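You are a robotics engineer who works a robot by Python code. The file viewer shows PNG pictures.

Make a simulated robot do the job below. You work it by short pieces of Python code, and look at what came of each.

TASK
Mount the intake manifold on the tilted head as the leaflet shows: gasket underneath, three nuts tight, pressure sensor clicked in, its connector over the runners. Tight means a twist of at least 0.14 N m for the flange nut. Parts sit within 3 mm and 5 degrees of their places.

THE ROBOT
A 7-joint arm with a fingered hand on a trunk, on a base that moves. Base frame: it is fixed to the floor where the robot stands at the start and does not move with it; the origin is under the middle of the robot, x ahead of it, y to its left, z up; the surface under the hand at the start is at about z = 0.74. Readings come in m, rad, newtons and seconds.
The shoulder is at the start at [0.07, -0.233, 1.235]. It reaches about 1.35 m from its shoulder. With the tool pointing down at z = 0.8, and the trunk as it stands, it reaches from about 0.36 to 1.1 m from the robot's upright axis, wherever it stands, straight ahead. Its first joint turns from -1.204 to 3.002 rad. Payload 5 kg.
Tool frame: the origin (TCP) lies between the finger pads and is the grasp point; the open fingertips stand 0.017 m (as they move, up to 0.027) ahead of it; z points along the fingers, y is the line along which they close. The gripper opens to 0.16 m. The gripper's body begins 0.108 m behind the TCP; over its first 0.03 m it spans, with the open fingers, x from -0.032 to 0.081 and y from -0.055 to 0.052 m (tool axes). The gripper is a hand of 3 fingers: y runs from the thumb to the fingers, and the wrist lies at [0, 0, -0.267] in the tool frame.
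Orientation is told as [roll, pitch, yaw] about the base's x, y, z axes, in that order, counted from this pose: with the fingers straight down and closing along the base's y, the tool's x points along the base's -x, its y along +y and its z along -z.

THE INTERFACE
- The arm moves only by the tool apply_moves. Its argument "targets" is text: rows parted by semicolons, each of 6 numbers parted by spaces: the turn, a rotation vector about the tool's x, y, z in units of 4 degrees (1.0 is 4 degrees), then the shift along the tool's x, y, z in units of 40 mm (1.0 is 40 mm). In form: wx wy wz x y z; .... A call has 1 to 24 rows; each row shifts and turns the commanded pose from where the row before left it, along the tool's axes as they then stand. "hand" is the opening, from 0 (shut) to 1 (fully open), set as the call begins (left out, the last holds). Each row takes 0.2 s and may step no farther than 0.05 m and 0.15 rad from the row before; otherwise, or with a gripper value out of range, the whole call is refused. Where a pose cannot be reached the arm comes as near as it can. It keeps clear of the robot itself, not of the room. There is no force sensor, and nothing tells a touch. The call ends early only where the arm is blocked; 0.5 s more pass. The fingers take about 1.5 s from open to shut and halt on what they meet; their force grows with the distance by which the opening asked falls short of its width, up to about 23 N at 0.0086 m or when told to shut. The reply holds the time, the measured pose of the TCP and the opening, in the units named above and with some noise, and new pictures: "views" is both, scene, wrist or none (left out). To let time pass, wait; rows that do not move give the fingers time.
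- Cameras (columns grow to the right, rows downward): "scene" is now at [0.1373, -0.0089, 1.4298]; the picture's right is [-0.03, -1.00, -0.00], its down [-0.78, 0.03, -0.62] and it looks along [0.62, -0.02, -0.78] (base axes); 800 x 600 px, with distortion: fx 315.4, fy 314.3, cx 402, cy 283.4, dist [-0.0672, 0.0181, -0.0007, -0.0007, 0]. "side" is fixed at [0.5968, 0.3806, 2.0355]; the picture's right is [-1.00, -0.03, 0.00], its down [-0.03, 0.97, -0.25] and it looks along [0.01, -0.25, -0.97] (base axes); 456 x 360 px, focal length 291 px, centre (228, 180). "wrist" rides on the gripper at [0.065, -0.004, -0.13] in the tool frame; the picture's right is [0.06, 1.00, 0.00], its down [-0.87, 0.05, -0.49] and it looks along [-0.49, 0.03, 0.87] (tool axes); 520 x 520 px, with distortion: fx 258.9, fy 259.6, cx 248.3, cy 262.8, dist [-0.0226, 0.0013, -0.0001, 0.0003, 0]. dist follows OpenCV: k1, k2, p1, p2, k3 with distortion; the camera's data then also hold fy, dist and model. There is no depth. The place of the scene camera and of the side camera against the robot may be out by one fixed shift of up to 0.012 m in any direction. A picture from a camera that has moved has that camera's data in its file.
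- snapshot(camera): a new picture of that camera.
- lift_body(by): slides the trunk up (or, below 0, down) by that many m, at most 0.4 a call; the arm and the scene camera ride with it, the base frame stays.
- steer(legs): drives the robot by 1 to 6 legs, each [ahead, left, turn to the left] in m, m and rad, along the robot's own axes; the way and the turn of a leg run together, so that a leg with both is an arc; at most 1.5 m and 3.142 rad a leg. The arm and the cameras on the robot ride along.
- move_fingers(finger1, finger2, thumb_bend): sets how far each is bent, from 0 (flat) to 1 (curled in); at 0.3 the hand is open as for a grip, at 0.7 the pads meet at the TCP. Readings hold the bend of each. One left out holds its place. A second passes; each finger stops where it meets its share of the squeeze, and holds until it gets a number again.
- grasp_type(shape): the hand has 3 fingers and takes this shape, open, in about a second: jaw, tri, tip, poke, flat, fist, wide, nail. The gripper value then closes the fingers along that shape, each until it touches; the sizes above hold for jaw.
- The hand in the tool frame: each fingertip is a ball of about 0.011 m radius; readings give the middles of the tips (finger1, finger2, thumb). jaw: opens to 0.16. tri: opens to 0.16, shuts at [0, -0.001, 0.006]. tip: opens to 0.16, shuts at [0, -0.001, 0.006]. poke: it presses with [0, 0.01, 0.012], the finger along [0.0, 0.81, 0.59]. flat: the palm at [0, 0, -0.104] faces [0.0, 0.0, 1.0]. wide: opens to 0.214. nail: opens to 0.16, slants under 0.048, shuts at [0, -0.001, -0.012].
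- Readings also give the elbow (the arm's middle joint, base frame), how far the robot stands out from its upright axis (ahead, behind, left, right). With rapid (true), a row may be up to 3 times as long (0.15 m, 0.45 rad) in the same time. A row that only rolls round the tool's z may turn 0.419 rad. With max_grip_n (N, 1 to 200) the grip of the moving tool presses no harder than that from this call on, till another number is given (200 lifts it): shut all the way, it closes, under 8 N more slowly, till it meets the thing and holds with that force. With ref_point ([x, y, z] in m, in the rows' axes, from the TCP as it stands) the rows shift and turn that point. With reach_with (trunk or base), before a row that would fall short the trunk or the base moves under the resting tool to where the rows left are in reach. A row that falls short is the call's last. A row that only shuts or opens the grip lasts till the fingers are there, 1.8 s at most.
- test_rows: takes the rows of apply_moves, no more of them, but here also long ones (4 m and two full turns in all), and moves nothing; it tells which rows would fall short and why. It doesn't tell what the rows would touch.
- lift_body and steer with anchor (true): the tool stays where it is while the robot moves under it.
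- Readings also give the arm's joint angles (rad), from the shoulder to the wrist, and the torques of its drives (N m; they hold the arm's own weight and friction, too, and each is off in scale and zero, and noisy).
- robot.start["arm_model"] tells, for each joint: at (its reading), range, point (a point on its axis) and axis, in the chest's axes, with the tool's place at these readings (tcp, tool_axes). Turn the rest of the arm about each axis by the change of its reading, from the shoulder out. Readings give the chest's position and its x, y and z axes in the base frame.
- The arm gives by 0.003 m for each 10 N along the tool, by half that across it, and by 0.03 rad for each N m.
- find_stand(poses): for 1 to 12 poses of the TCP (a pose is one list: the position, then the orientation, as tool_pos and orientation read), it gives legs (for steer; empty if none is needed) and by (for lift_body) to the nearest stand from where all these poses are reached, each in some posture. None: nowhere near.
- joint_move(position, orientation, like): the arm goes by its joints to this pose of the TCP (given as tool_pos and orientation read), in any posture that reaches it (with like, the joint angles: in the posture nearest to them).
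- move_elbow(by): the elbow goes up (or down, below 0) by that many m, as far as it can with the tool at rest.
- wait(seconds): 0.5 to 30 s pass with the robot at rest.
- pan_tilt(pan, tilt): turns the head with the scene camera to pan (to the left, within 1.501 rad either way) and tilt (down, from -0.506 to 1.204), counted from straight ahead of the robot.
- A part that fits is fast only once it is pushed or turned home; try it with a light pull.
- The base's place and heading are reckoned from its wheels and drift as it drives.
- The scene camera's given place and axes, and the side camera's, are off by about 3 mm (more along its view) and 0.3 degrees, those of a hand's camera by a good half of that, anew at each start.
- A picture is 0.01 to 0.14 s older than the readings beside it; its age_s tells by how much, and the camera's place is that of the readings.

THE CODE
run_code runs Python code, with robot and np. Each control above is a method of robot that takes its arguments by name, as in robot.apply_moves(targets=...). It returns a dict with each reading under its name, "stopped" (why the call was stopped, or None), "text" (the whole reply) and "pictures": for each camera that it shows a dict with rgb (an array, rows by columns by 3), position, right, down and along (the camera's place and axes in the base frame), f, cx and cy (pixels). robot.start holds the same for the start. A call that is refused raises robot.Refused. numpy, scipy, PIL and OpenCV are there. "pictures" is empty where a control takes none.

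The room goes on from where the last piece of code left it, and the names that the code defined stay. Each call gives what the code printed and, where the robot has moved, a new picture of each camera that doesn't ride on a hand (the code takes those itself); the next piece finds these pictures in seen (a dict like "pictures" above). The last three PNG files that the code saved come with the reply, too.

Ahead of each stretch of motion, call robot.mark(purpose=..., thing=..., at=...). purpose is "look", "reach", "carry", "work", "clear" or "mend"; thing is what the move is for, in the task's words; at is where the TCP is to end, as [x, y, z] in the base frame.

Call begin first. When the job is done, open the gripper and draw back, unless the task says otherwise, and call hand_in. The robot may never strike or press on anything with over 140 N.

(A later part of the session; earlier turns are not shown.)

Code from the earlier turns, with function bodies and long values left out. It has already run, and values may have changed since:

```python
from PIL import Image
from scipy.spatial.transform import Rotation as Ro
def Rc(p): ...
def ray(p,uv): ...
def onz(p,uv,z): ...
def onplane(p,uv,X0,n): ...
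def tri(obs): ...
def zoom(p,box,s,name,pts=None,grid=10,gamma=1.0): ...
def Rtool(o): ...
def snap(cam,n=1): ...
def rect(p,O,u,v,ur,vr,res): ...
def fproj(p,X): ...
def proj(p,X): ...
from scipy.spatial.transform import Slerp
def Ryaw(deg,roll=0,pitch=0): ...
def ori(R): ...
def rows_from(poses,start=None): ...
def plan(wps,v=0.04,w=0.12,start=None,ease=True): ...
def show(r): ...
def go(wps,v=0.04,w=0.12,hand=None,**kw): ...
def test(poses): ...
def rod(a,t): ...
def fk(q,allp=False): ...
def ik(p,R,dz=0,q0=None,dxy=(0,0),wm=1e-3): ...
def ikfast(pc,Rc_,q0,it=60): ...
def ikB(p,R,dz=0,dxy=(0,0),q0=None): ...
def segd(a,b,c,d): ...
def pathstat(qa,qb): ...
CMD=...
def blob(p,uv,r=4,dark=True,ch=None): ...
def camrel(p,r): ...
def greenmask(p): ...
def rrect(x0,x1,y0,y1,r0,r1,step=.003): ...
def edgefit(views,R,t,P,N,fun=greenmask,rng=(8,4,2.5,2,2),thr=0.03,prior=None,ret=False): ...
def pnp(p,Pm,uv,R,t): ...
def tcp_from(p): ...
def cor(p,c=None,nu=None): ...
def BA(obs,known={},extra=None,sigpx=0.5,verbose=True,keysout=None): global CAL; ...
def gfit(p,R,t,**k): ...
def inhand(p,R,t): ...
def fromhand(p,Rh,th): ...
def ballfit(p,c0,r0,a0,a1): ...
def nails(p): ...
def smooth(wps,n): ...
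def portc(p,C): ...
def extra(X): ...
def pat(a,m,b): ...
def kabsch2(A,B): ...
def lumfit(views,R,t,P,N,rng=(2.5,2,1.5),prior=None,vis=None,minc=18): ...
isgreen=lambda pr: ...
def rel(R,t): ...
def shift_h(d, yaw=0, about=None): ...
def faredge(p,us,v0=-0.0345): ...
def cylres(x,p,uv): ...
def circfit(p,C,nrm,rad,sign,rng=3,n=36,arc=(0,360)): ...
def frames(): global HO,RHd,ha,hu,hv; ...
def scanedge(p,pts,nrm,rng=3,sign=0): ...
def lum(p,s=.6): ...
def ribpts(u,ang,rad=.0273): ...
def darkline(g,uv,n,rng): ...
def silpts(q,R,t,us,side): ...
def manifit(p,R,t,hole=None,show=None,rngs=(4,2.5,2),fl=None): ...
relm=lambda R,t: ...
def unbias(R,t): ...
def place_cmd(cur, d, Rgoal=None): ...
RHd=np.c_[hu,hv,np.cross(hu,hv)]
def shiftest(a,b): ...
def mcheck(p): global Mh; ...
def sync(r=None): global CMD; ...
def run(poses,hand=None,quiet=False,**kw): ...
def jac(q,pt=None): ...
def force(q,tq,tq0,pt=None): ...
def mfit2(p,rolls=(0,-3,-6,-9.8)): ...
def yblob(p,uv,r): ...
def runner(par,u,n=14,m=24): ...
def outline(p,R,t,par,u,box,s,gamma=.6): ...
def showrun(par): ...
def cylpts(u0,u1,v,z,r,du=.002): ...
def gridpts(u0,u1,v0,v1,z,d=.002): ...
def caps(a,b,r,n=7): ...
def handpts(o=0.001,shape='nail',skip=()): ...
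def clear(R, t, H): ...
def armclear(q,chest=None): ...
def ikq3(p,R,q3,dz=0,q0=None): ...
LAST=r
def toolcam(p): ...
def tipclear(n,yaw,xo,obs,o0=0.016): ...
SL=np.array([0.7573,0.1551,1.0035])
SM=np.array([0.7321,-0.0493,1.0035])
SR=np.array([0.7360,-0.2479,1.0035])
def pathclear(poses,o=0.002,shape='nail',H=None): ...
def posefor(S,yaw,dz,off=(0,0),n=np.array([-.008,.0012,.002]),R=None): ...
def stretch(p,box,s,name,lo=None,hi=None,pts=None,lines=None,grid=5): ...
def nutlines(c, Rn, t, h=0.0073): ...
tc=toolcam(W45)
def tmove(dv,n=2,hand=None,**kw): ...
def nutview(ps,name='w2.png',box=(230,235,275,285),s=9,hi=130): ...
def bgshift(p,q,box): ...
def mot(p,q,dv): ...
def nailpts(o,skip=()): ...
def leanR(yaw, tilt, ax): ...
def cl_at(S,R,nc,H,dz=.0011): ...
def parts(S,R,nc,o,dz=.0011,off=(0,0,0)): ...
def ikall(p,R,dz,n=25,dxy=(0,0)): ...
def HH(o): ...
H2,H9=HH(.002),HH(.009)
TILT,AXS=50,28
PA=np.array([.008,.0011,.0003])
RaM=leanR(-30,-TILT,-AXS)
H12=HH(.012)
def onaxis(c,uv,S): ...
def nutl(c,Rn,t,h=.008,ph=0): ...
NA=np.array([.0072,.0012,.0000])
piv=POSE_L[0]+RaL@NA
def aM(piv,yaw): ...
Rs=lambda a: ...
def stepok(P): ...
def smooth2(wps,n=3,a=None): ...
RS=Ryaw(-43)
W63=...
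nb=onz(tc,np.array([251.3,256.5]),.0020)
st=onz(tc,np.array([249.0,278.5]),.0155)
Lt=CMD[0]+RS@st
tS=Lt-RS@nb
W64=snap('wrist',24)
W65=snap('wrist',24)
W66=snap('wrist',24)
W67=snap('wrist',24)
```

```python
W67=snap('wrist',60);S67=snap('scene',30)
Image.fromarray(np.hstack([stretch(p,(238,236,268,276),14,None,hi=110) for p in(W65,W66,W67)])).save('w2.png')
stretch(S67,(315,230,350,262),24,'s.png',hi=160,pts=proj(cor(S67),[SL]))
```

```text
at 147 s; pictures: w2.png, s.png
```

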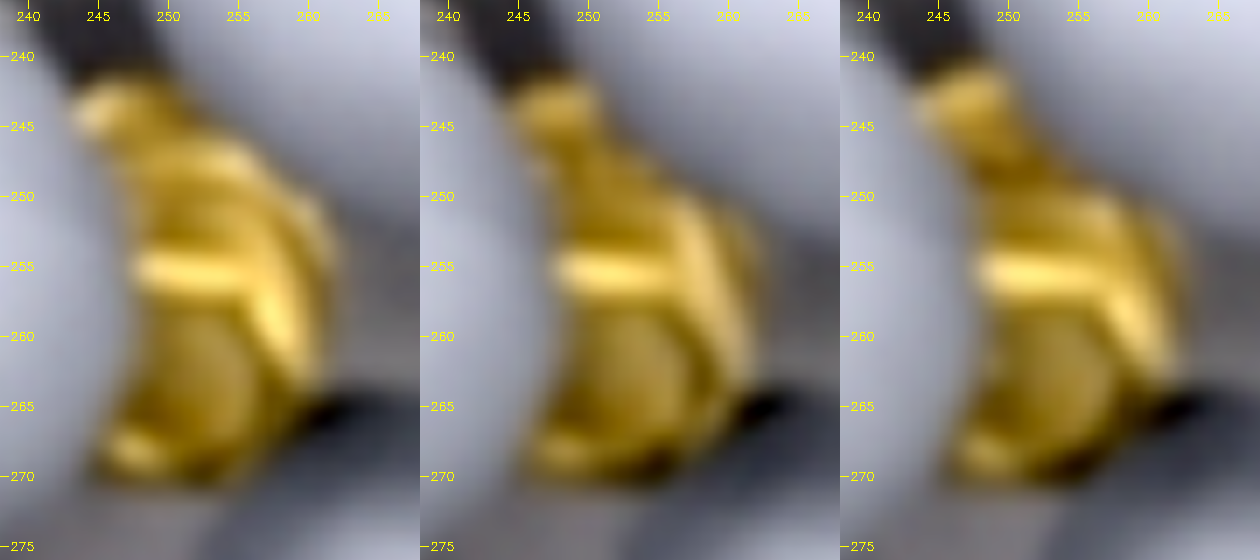

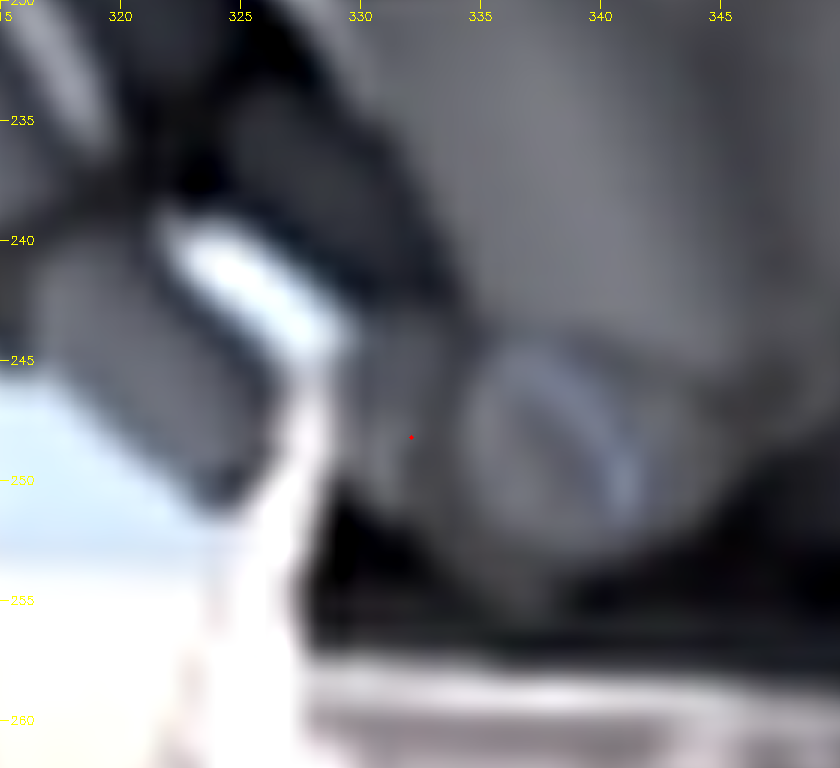

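```python
robot.mark(purpose='clear',thing='flange nut',at=(CMD[0]+[0,0,.001]).round(4).tolist())
r=tmove([0.3,0,-.7],n=2,hand=0.011/0.16)
W68=snap('wrist',30)
Image.fromarray(np.hstack([stretch(p,(230,232,275,280),12,None,hi=130) for p in(W67,W68)])).save('w2.png')
```

```text
t 148.0 pos [0.7529, 0.1592, 1.0092] ori [  0.11  -0.29 -42.69] w 0.0102 stopped None
  err mm [ 0.7 -2.5 -1.4] deg [-0.11 -0.29  0.31] q [1.772, 0.031, -2.011, 1.532, -1.147, 0.208, 2.248]
  tips [[0.0144, 0.0151, -0.0114], [-0.015, 0.0168, -0.0113], [0.0008, -0.0179, -0.0124]] tq [54.41, 4.34, 17.86, -3.3, 0.06, 0.19, 0.04]
at 148 s; pictures: scene, side, w2.png
```

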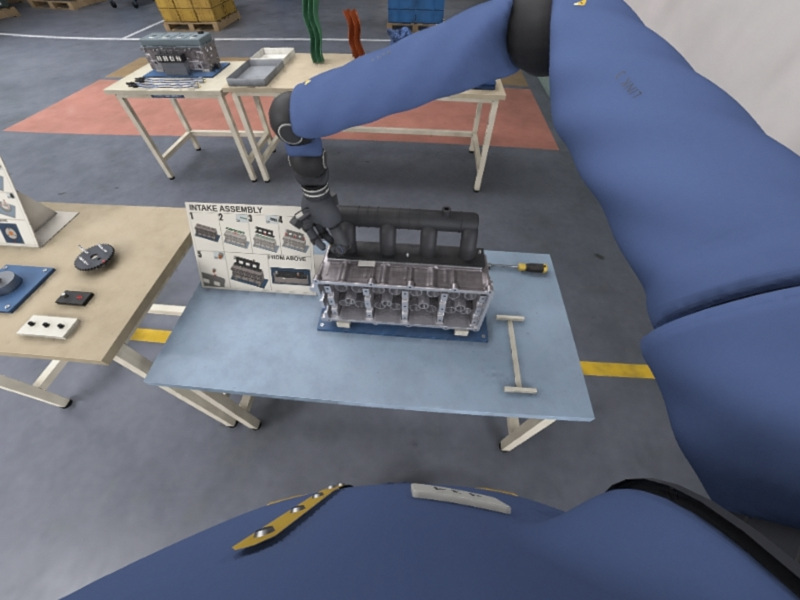

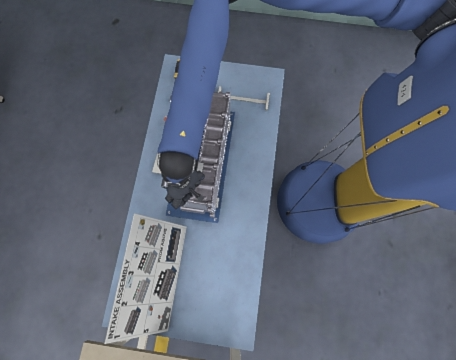

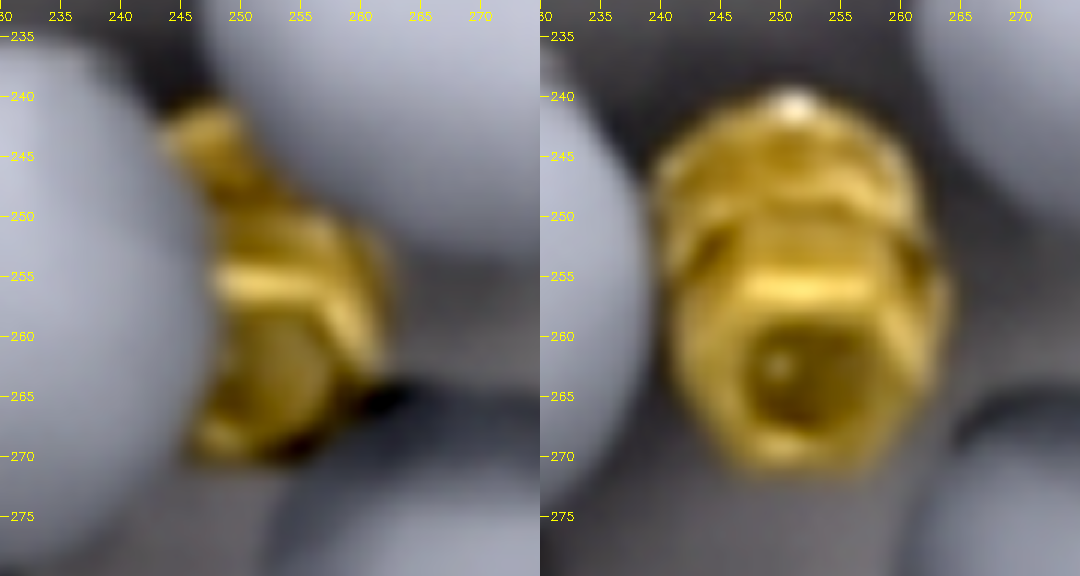

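```python
RaS=leanR(-35,-TILT,-AXS)
pivS=piv+[.0010,.0005,.0078]
tS2=pivS-RaS@NA
robot.mark(purpose='reach',thing='flange nut',at=tS2.round(4).tolist())
p0,R0=CMD[0].copy(),CMD[1].copy()
sl=Slerp([0,1],Ro.from_matrix([R0,RaS]));Rs=lambda a:sl(a).as_matrix()
hov=tS2-RaS[:,2]*0.014+[0,0,.003]
wps=[(p0+[-.001,0,.013],R0),(p0+[-.010,.001,.022],Rs(.25)),(hov+[-.004,.001,.007],Rs(.75)),(hov,RaS)]
P=smooth2(wps,11);print(pathclear(P,H=H12))
# distance of the hand from the stacked nut
nutP=np.array([[0.7589,0.1598,z] for z in(1.0135,1.0155)])
print([round(float(min((np.linalg.norm(H12[:,:3]@R.T+p-n,axis=1)-H12[:,3]).min() for n in nutP)*1e3-6),1) for p,R in P])
```

```text
[10, 8, 8, 11, 11, 10, 11, 13, 15, 16, 15]
[2.6, 6.9, 10.8, 15.2, 18.9, 21.9, 20.4, 18.3, 14.7, 12.2, 11.4]
at 148 s; pictures: none, as the robot has not moved
```

```python
r=run(P)
W69=snap('wrist',30)
stretch(W69,(220,185,285,255),14,'w2.png',hi=160,pts=proj(tc,[RaS.T@(pivS-CMD[0])]))
```

```text
t 150.5 pos [0.7516, 0.1549, 1.0296] ori [ 29.62 -42.63 -46.93] w 0.0103 stopped None
  err mm [-0.7  0.2 -1.6] deg [ 0.15 -0.26 -0.06] q [1.883, -0.23, -2.241, 1.876, -1.335, -0.621, 2.806]
  tips [[0.0144, 0.0151, -0.0114], [-0.015, 0.0168, -0.0113], [0.0008, -0.0179, -0.0124]] tq [46.29, 8.1, 12.51, -2.3, -1.56, -0.69, 0.05]
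at 151 s; pictures: scene, side, w2.png
```

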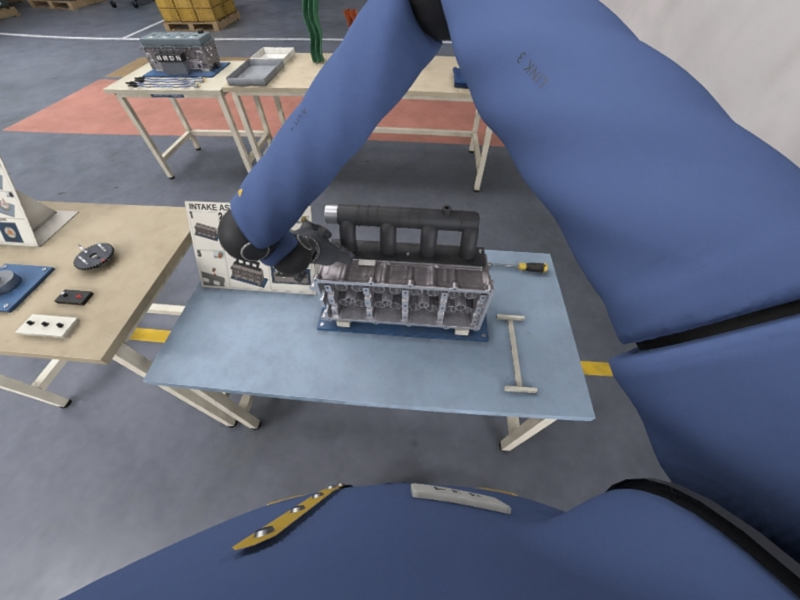

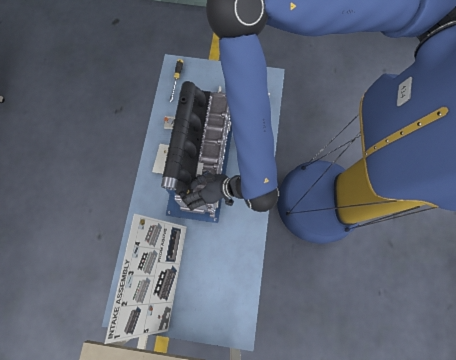

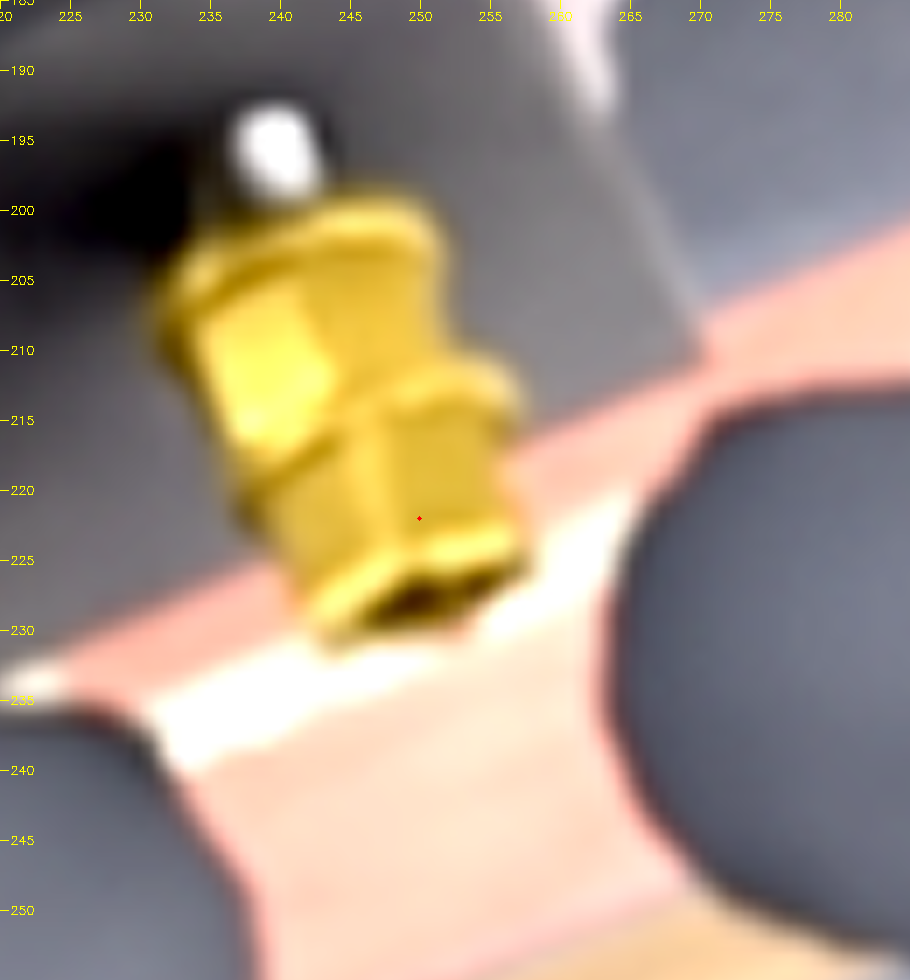

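```python
pT=RaS.T@(pivS-CMD[0]);v=ray(tc,np.array([248.85,222.4])).ravel();o=tc['position'];pT2=o+v*((pT-o)@v);print((pT2-pT)*1e3)
pivS2=CMD[0]+RaS@pT2
NA2=np.array([.0072,.0008,-.0002])
t=pivS2-RaS@NA2
r=run(smooth2([(t,RaS)],4))
W70=snap('wrist',30)
stretch(W70,(225,200,280,255),16,'w2.png',hi=160,pts=proj(tc,[NA2]))
```

```text
[-0.2435 -0.6257 -0.0766]
t 151.9 pos [0.7638, 0.1516, 1.0174] ori [ 29.62 -42.74 -46.87] w 0.0103 stopped None
  err mm [ 0.8 -1.4 -1.8] deg [ 0.07 -0.34 -0.  ] q [1.864, -0.223, -2.255, 1.848, -1.314, -0.635, 2.777]
  tips [[0.0144, 0.0151, -0.0114], [-0.015, 0.0168, -0.0113], [0.0008, -0.0179, -0.0124]] tq [46.4, 7.44, 12.8, -2.29, -1.49, -0.84, 0.0]
at 152 s; pictures: scene, side, w2.png
```

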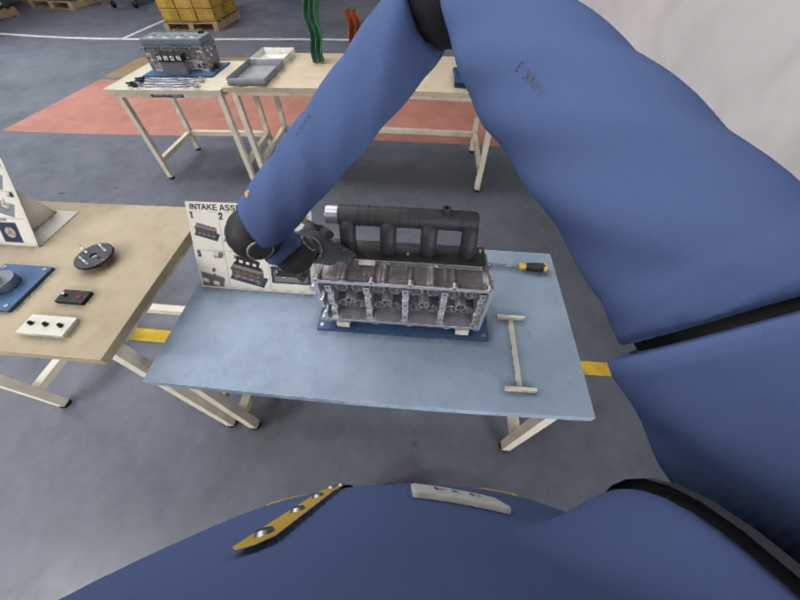

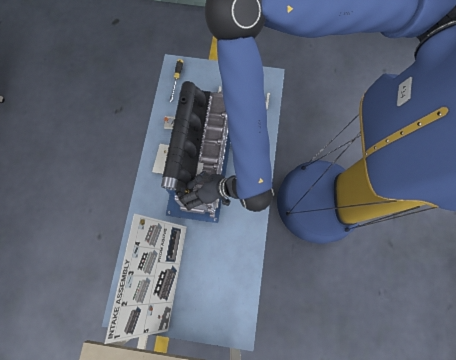

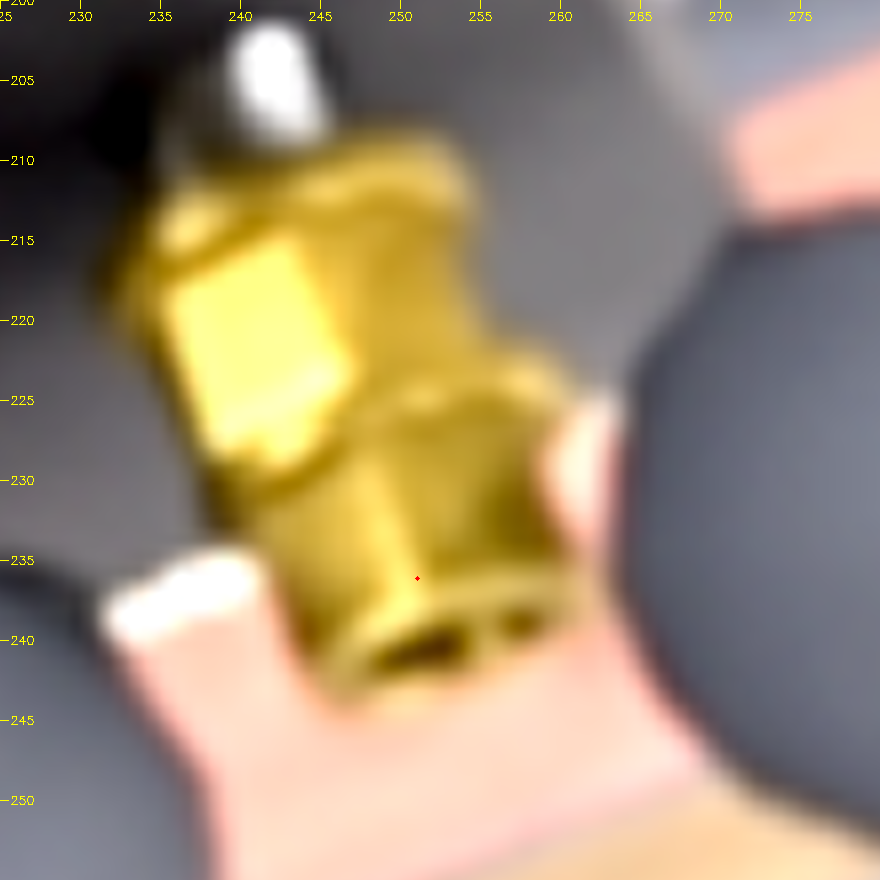

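```python
t=CMD[0]+[0,0,-.0008]
r=run([(t,RaS),(t,RaS)],hand=0.0,max_grip_n=5)
W71=snap('wrist',30)
Image.fromarray(np.hstack([stretch(p,(228,200,278,255),12,None,hi=160) for p in(W70,W71)])).save('w2.png')
```

```text
t 152.9 pos [0.7642, 0.1511, 1.0171] ori [ 29.62 -42.74 -46.87] w 0.0006 stopped None
  err mm [ 1.2 -1.9 -1.3] deg [ 0.07 -0.34 -0.  ] q [1.864, -0.223, -2.255, 1.848, -1.314, -0.637, 2.777]
  tips [[0.0146, 0.0123, -0.0109], [-0.014, 0.0088, -0.0122], [0.0005, -0.013, -0.0132]] tq [45.83, 6.99, 12.49, -1.65, -1.54, -0.83, 0.11]
at 153 s; pictures: scene, side, w2.png
```

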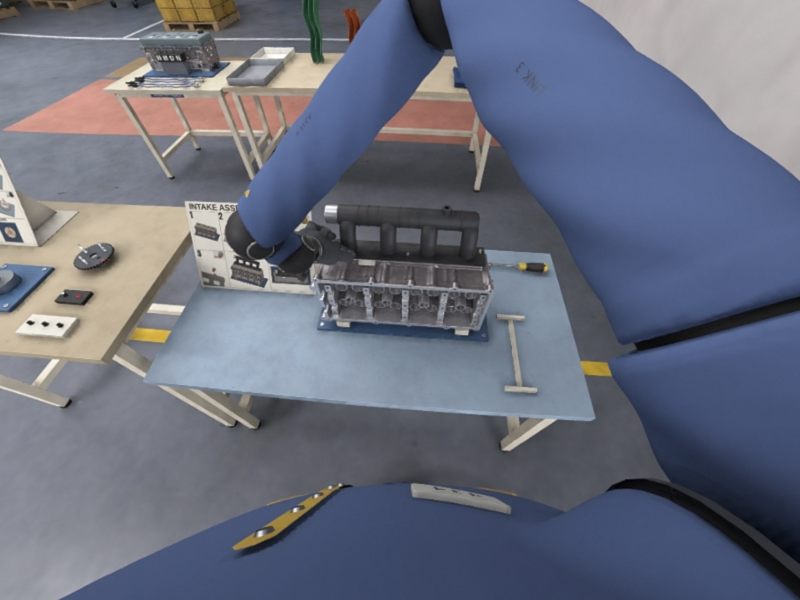

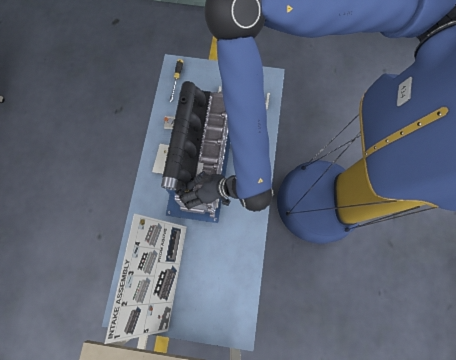

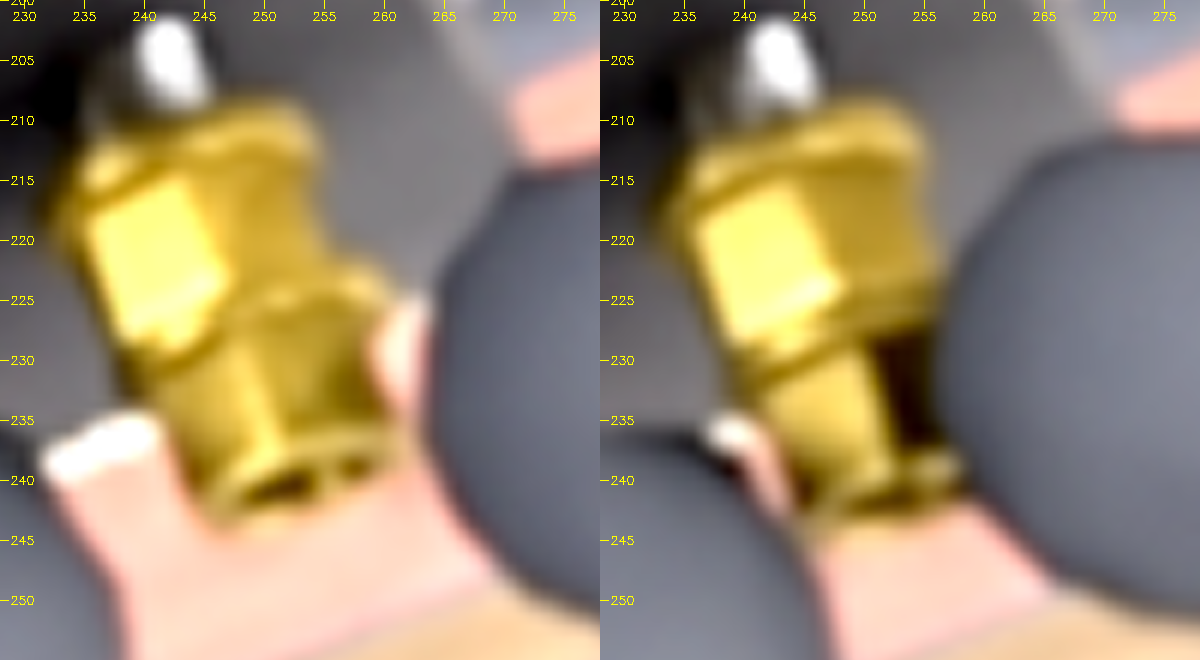

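```python
POSE_S=(CMD[0].copy(),CMD[1].copy());REP_S=np.array(LAST['tool_pos'])
robot.mark(purpose='carry',thing='flange nut',at=(SM+[0,0,.002]-RaM@PA).round(4).tolist())
r=run([(POSE_S[0]+[0,0,z],RaS) for z in(.001,.0025)])
W72=snap('wrist',30)
Image.fromarray(np.hstack([stretch(p,(228,200,278,255),12,None,hi=160) for p in(W71,W72)])).save('w2.png')
```

```text
t 153.6 pos [0.7642, 0.1504, 1.0182] ori [ 29.62 -42.74 -46.87] w 0.0001 stopped None
  err mm [ 1.2 -2.6 -2.7] deg [ 0.07 -0.34 -0.  ] q [1.866, -0.22, -2.253, 1.852, -1.314, -0.635, 2.777]
  tips [[0.0146, 0.0123, -0.0109], [-0.0152, 0.0074, -0.0131], [0.0005, -0.013, -0.0132]] tq [47.02, 8.27, 12.98, -1.99, -1.47, -0.86, 0.04]
at 154 s; pictures: scene, side, w2.png
```

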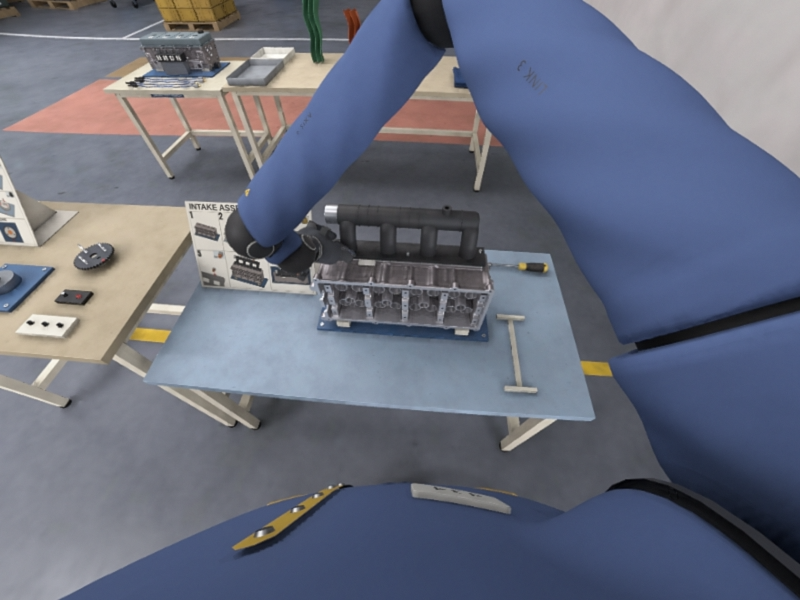

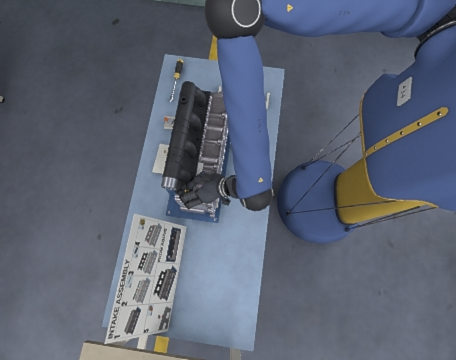

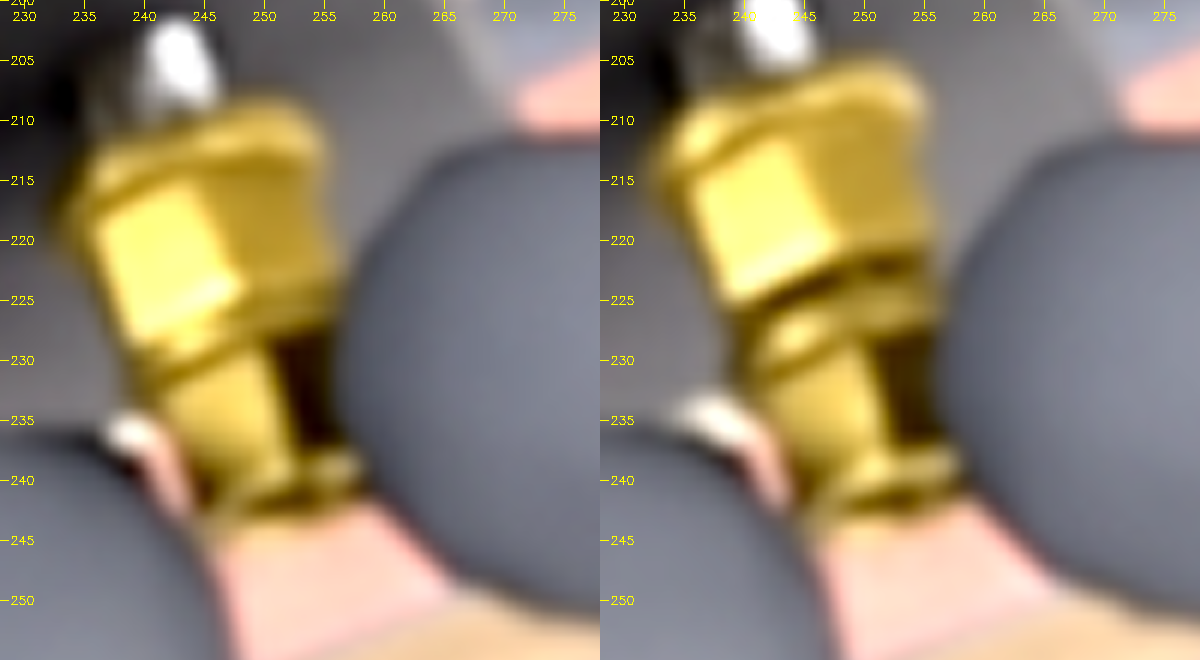

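```python
NBa=np.array([.0103,-.0008,.0027])
botS=POSE_S[0]+RaS@NBa
SLa=botS-[.0010,.0005,.0042];SMa=SLa+(SM-SL);print(SLa,SMa)
hv=RHd[:,1];hu=RHd[:,0]
def pM(off,yaw=-30):
    R=leanR(yaw,-TILT,-AXS);return (SMa+off-R@NBa,R)
print([ (y,parts(SM,leanR(y,-TILT,-AXS),NBa,.001,dz=-.0025)) for y in(-34,-32,-30,-28)])
hovM=pM(hv*.008+[0,0,.004],-31)
wps=[(CMD[0]+hv*.022+[0,0,.010],RaS),(CMD[0]+hv*.047+hu*.04+[0,0,.012],RaS),(hovM[0]+hv*.042-hu*.04+[0,0,.015],hovM[1]),(hovM[0]+hv*.020-hu*.003+[0,0,.008],hovM[1]),hovM]
P=smooth2(wps,14);print(pathclear([(p+[0,-.002,-.002],R) for p,R in P],H=H2));test(P);
```

```text
[0.7585 0.1571 1.0052] [ 0.7333 -0.0473  1.0052]
[(-34, [(1.5, [15, 34, -20]), (3.4, [-15, 39, -26]), (3.8, [0, -36, -20])]), (-32, [(2.6, [15, 34, -20]), (3.8, [-15, 39, -26]), (3.3, [0, -36, -20])]), (-30, [(3.5, [20, 6, 0]), (4.2, [-15, 39, -26]), (2.9, [0, -36, -20])]), (-28, [(3.5, [20, 6, 0]), (4.4, [-15, 34, -20]), (2.5, [0, -36, -20])])]
[8, 17, 26, 26, 30, 38, 41, 39, 35, 37, 28, 19, 12, 9]
every row is in reach
fingertips at the last pose, as now bent (base frame): [[0.718, -0.034, 1.017], [0.731, -0.052, 1.037], [0.716, -0.063, 1.019]]
at 154 s; pictures: scene, side
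```

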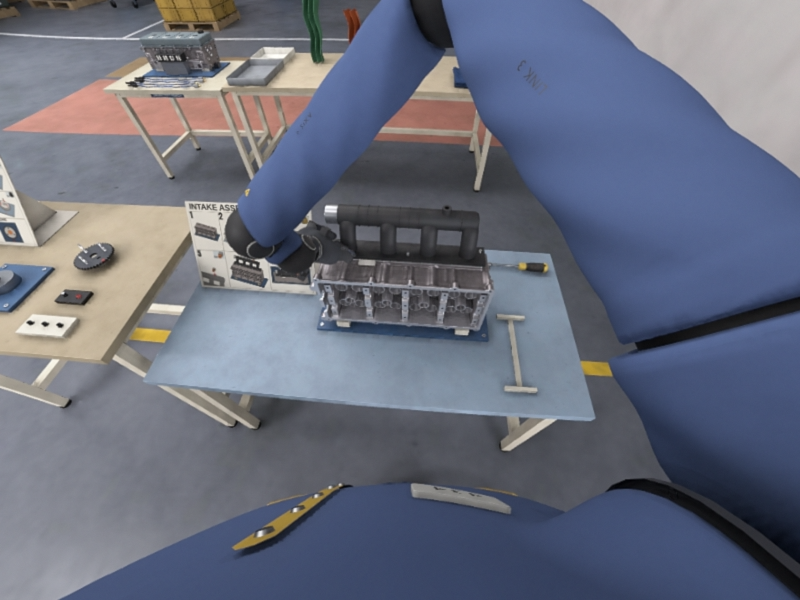

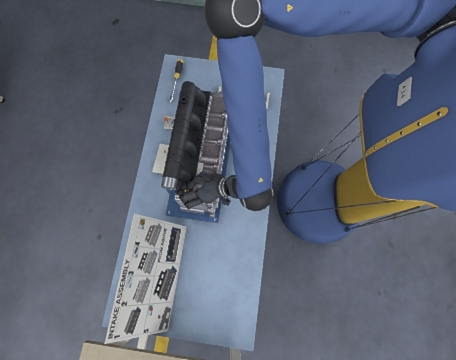

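```python
hovM=pM(hv*.001+[0,0,.0055],-30)
wps=[(CMD[0]+hv*.022+[0,0,.010],RaS),(CMD[0]+hv*.047+hu*.04+[0,0,.012],RaS),(hovM[0]+hv*.047-hu*.04+[0,0,.013],hovM[1]),(hovM[0]+hv*.024-hu*.003+[0,0,.006],hovM[1]),hovM]
P=smooth2(wps,15);print(pathclear([(p+[0,-.002,-.002],R) for p,R in P],H=H2))
r=run(P)
W73=snap('wrist',40);c=cor(W73)
zoom(W73,(0,0,520,520),2,'w.png',pts=proj(c,[SL,SM,SR]),grid=40,gamma=.6)
stretch(W73,(222,195,278,255),16,'w2.png',hi=160,pts=np.vstack([proj(c,[SM,SM-[0,0,.009]]),proj(tc,[NBa])]))
```

```text
[7, 16, 26, 26, 29, 36, 41, 41, 34, 33, 33, 24, 15, 8, 5]
t 157.8 pos [0.7368, -0.0523, 1.0167] ori [ 29.34 -42.46 -41.6 ] w 0.0001 stopped None
  err mm [ 0.6 -0.9 -3. ] deg [0.13 0.03 0.07] q [1.857, 0.169, -2.342, 2.178, -1.222, -0.949, 2.594]
  tips [[0.015, 0.0055, -0.0127], [-0.0148, 0.0063, -0.0125], [0.0002, -0.0091, -0.0135]] tq [46.82, 1.59, 12.49, 1.27, -1.18, -0.95, 0.15]
at 158 s; pictures: scene, side, w.png, w2.png
```

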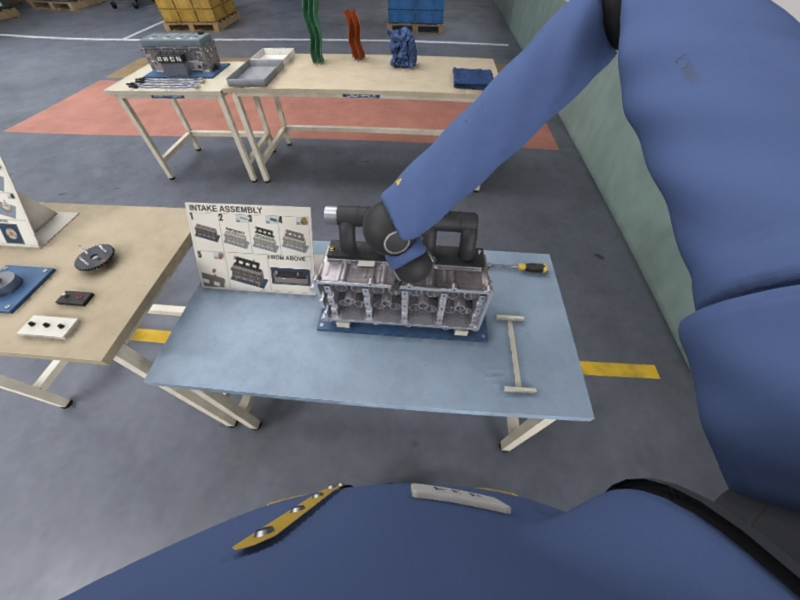

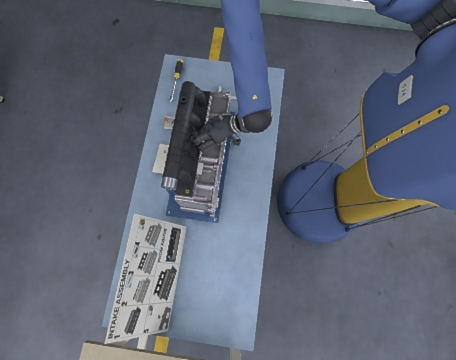

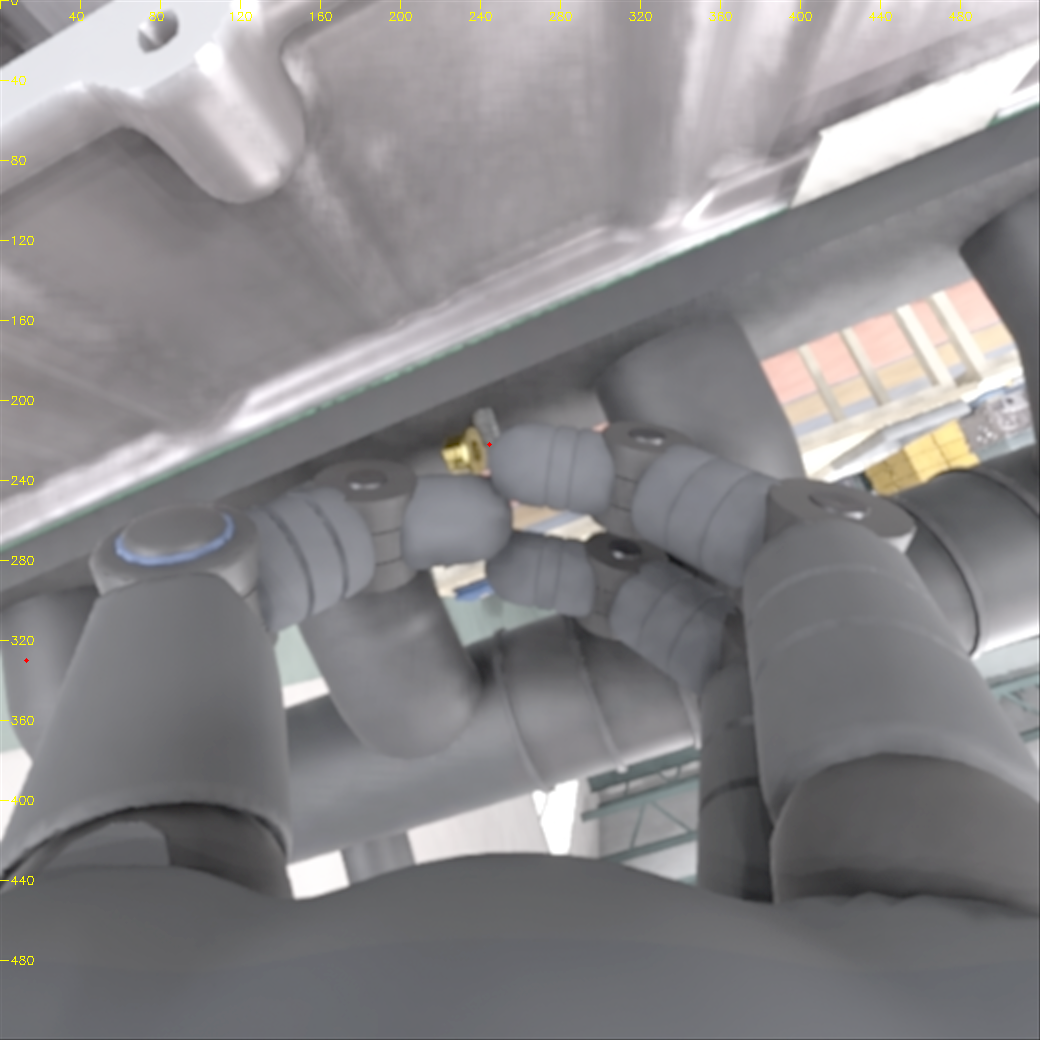

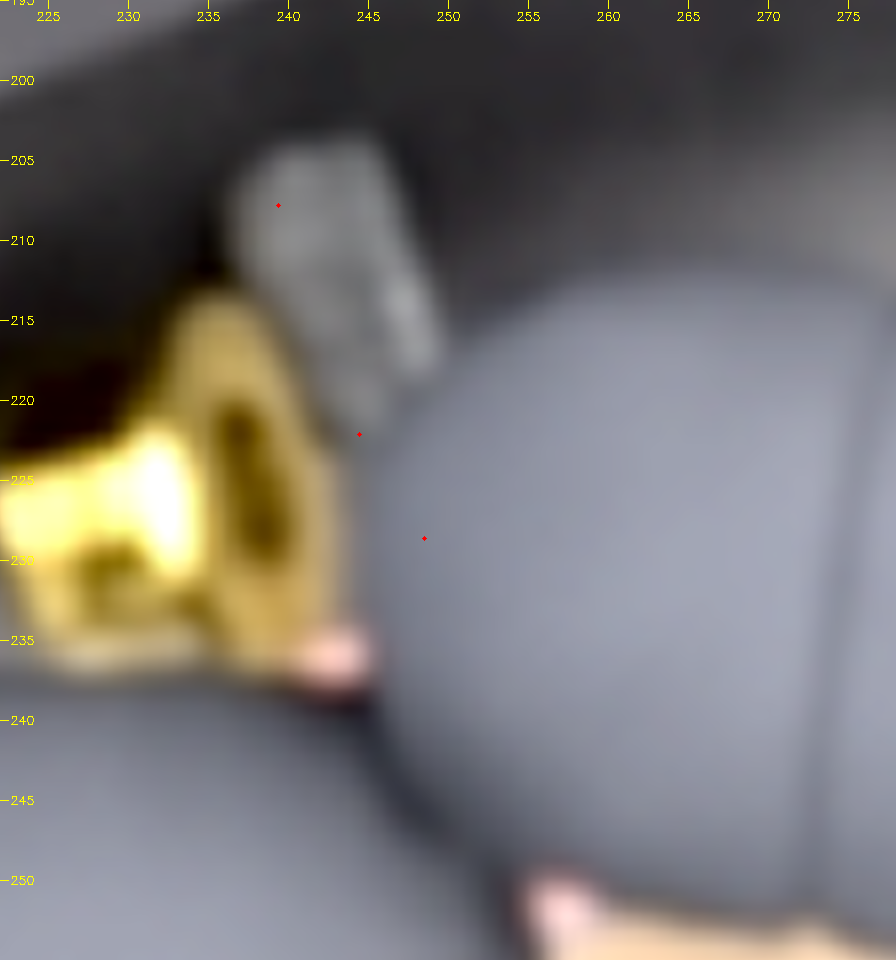

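```python
POSE_M=(CMD[0].copy(),CMD[1].copy())
t=CMD[0]+hv*.012+[0,0,.014]
robot.mark(purpose='mend',thing='flange nut',at=t.round(4).tolist())
P=smooth2([(CMD[0]+hv*.001+[0,0,.005],CMD[1]),(t,CMD[1])],5);print(pathclear([(p+[0,-.002,-.002],R) for p,R in P],H=H2))
r=run(P)
W74=snap('wrist',40);c=cor(W74);D74=snap('side',30);S74=snap('scene',10)
stretch(W74,(200,170,280,250),12,'w2.png',hi=160,pts=proj(c,[SM,SM-[0,0,.009]]))
stretch(D74,(180,120,220,160),20,'d.png',hi=200,pts=proj(cor(D74),[SM]))
```

```text
[5, 7, 11, 16, 17]
t 159.2 pos [0.7263, -0.0507, 1.0309] ori [ 29.34 -42.46 -41.6 ] w 0.0001 stopped None
  err mm [ 2.  -0.6 -2.8] deg [0.13 0.03 0.07] q [1.874, 0.155, -2.332, 2.213, -1.271, -0.935, 2.66]
  tips [[0.0152, 0.0059, -0.0117], [-0.0144, 0.0058, -0.012], [0.0002, -0.0086, -0.0142]] tq [45.62, 1.99, 12.05, 0.99, -1.22, -1.0, 0.14]
at 159 s; pictures: scene, side, w2.png, d.png
```

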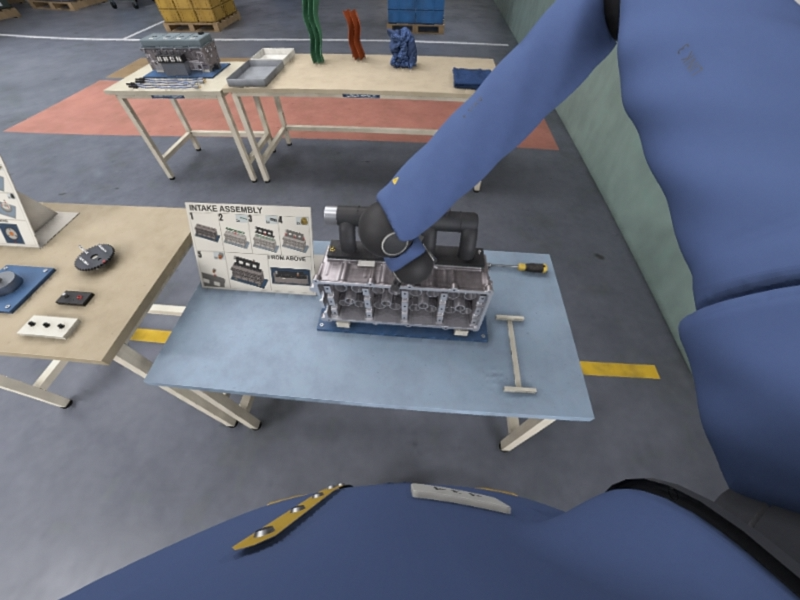

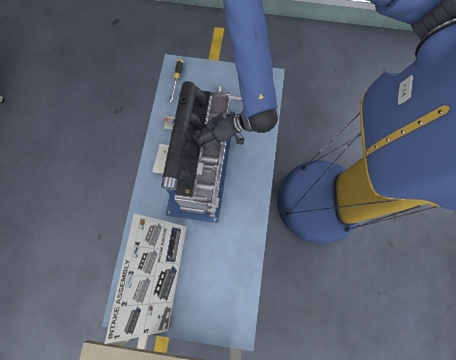

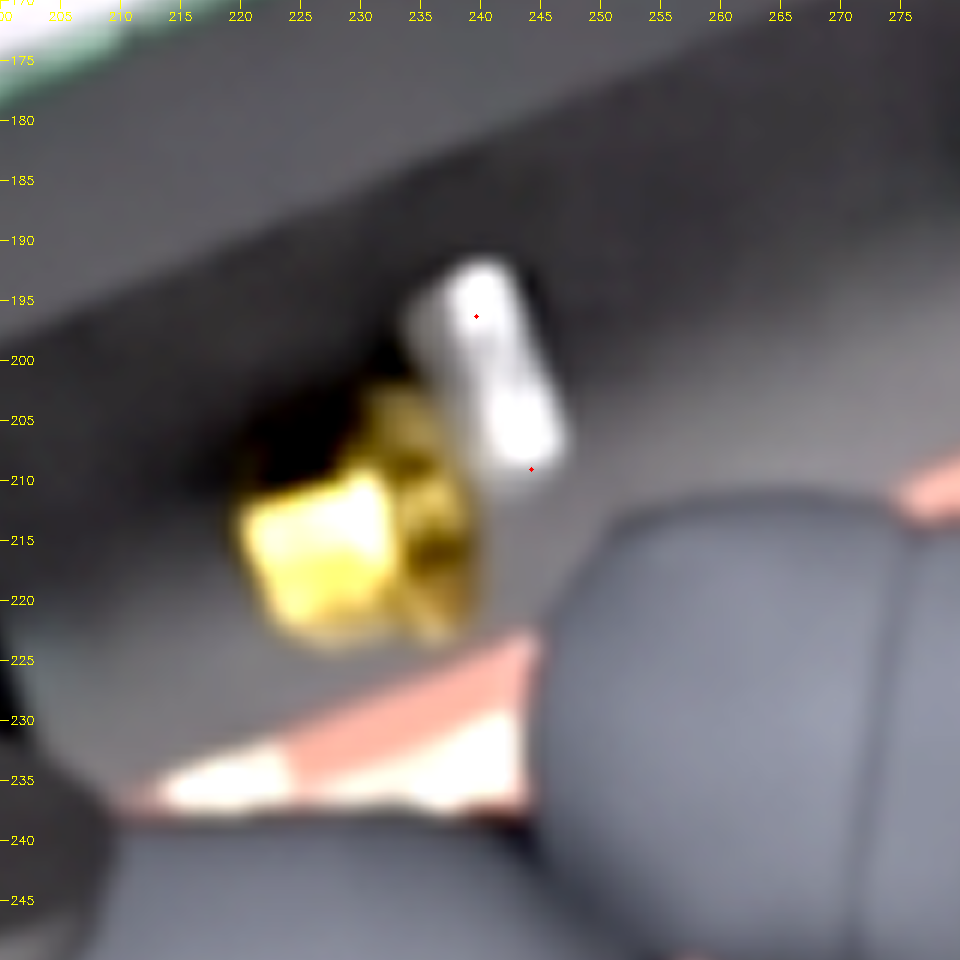

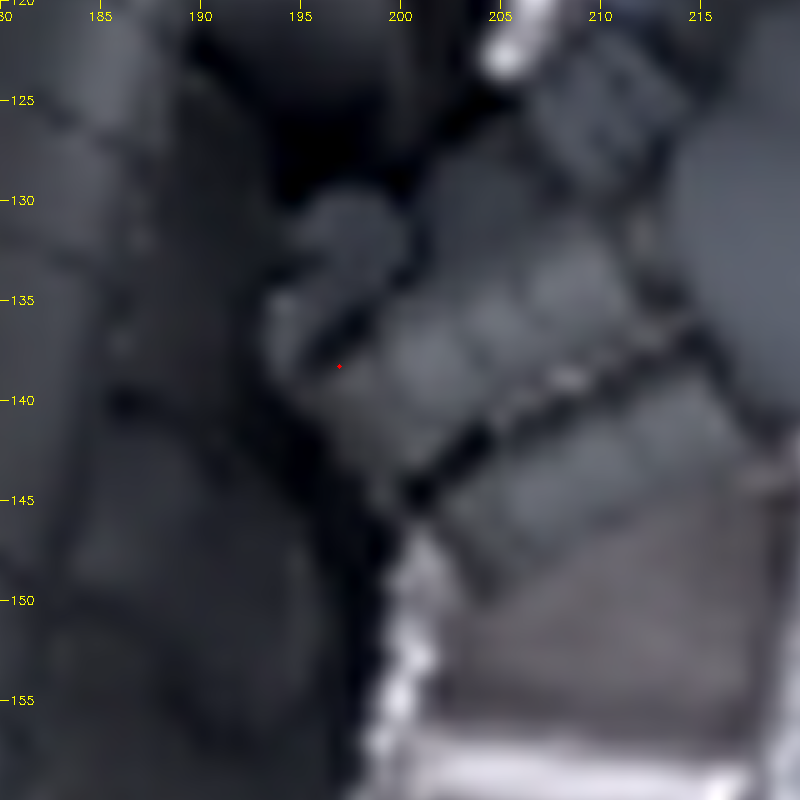

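```python
def shifted(p,S,uv):
    c=dict(cor(p));v=ray(c,np.array(uv,float)).ravel();o=c['position'];c['position']=o+(S-(o+v*((S-o)@v)));return c
FT=1.0035-.009
for p,tip,face,top in((W73,(245.3,220.6),(238,225.3),(223,229)),(W74,(243,208.3),(235,212.8),(221.7,216))):
    c=shifted(p,SM,tip)
    a=onz(c,np.array(face),FT+.0064);b=onz(c,np.array(top),FT+.0047)
    print((RHd.T@(a-SM)*1e3).round(1),(RHd.T@(b-SM)*1e3).round(1),'cam',(RHd.T@(c['position']-SM)*1e3).round())
c73=shifted(W73,SM,(245.3,220.6));c74=shifted(W74,SM,(243,208.3))
def lying(c,pos,az,ph=0):
    d=np.array([np.cos(np.radians(az)),np.sin(np.radians(az)),np.tan(np.radians(13))]);d=RHd@d/np.linalg.norm(d)
    x=np.cross([0,0,1.],d);x/=np.linalg.norm(x);Rn=np.c_[x,np.cross(d,x),d]
    return nutl(c,Rn,SM+RHd@np.array([pos[0],pos[1],2.55])*1e-3,ph=ph)
def studl(c,S):
    a=np.linspace(0,2*np.pi,25);ci=np.c_[np.cos(a),np.sin(a),0*a]*.003
    return [(proj(c,S+ci),(0,255,255)),(proj(c,S+ci-[0,0,.009]),(0,255,255))]
Image.fromarray(np.hstack([stretch(W73,(215,198,255,242),14,None,hi=160,lines=lying(c73,(4.8,-7),-15)+studl(c73,SM)),stretch(W74,(213,186,253,230),14,None,hi=160,lines=lying(c74,(4.8,-7),-15)+studl(c74,SM))])).save('w2.png')
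zoom(W74,(0,0,520,520),2,'w.png',grid=40,gamma=.6)
```

```text
[ 5.8 -9.2  2.6] [ 15.2 -10.    4.3] cam [-12. 134. -53.]
[ 6.4 -7.5  2.6] [15.4 -8.   4.3] cam [-12. 147. -66.]
at 159 s; pictures: w2.png, w.png
```

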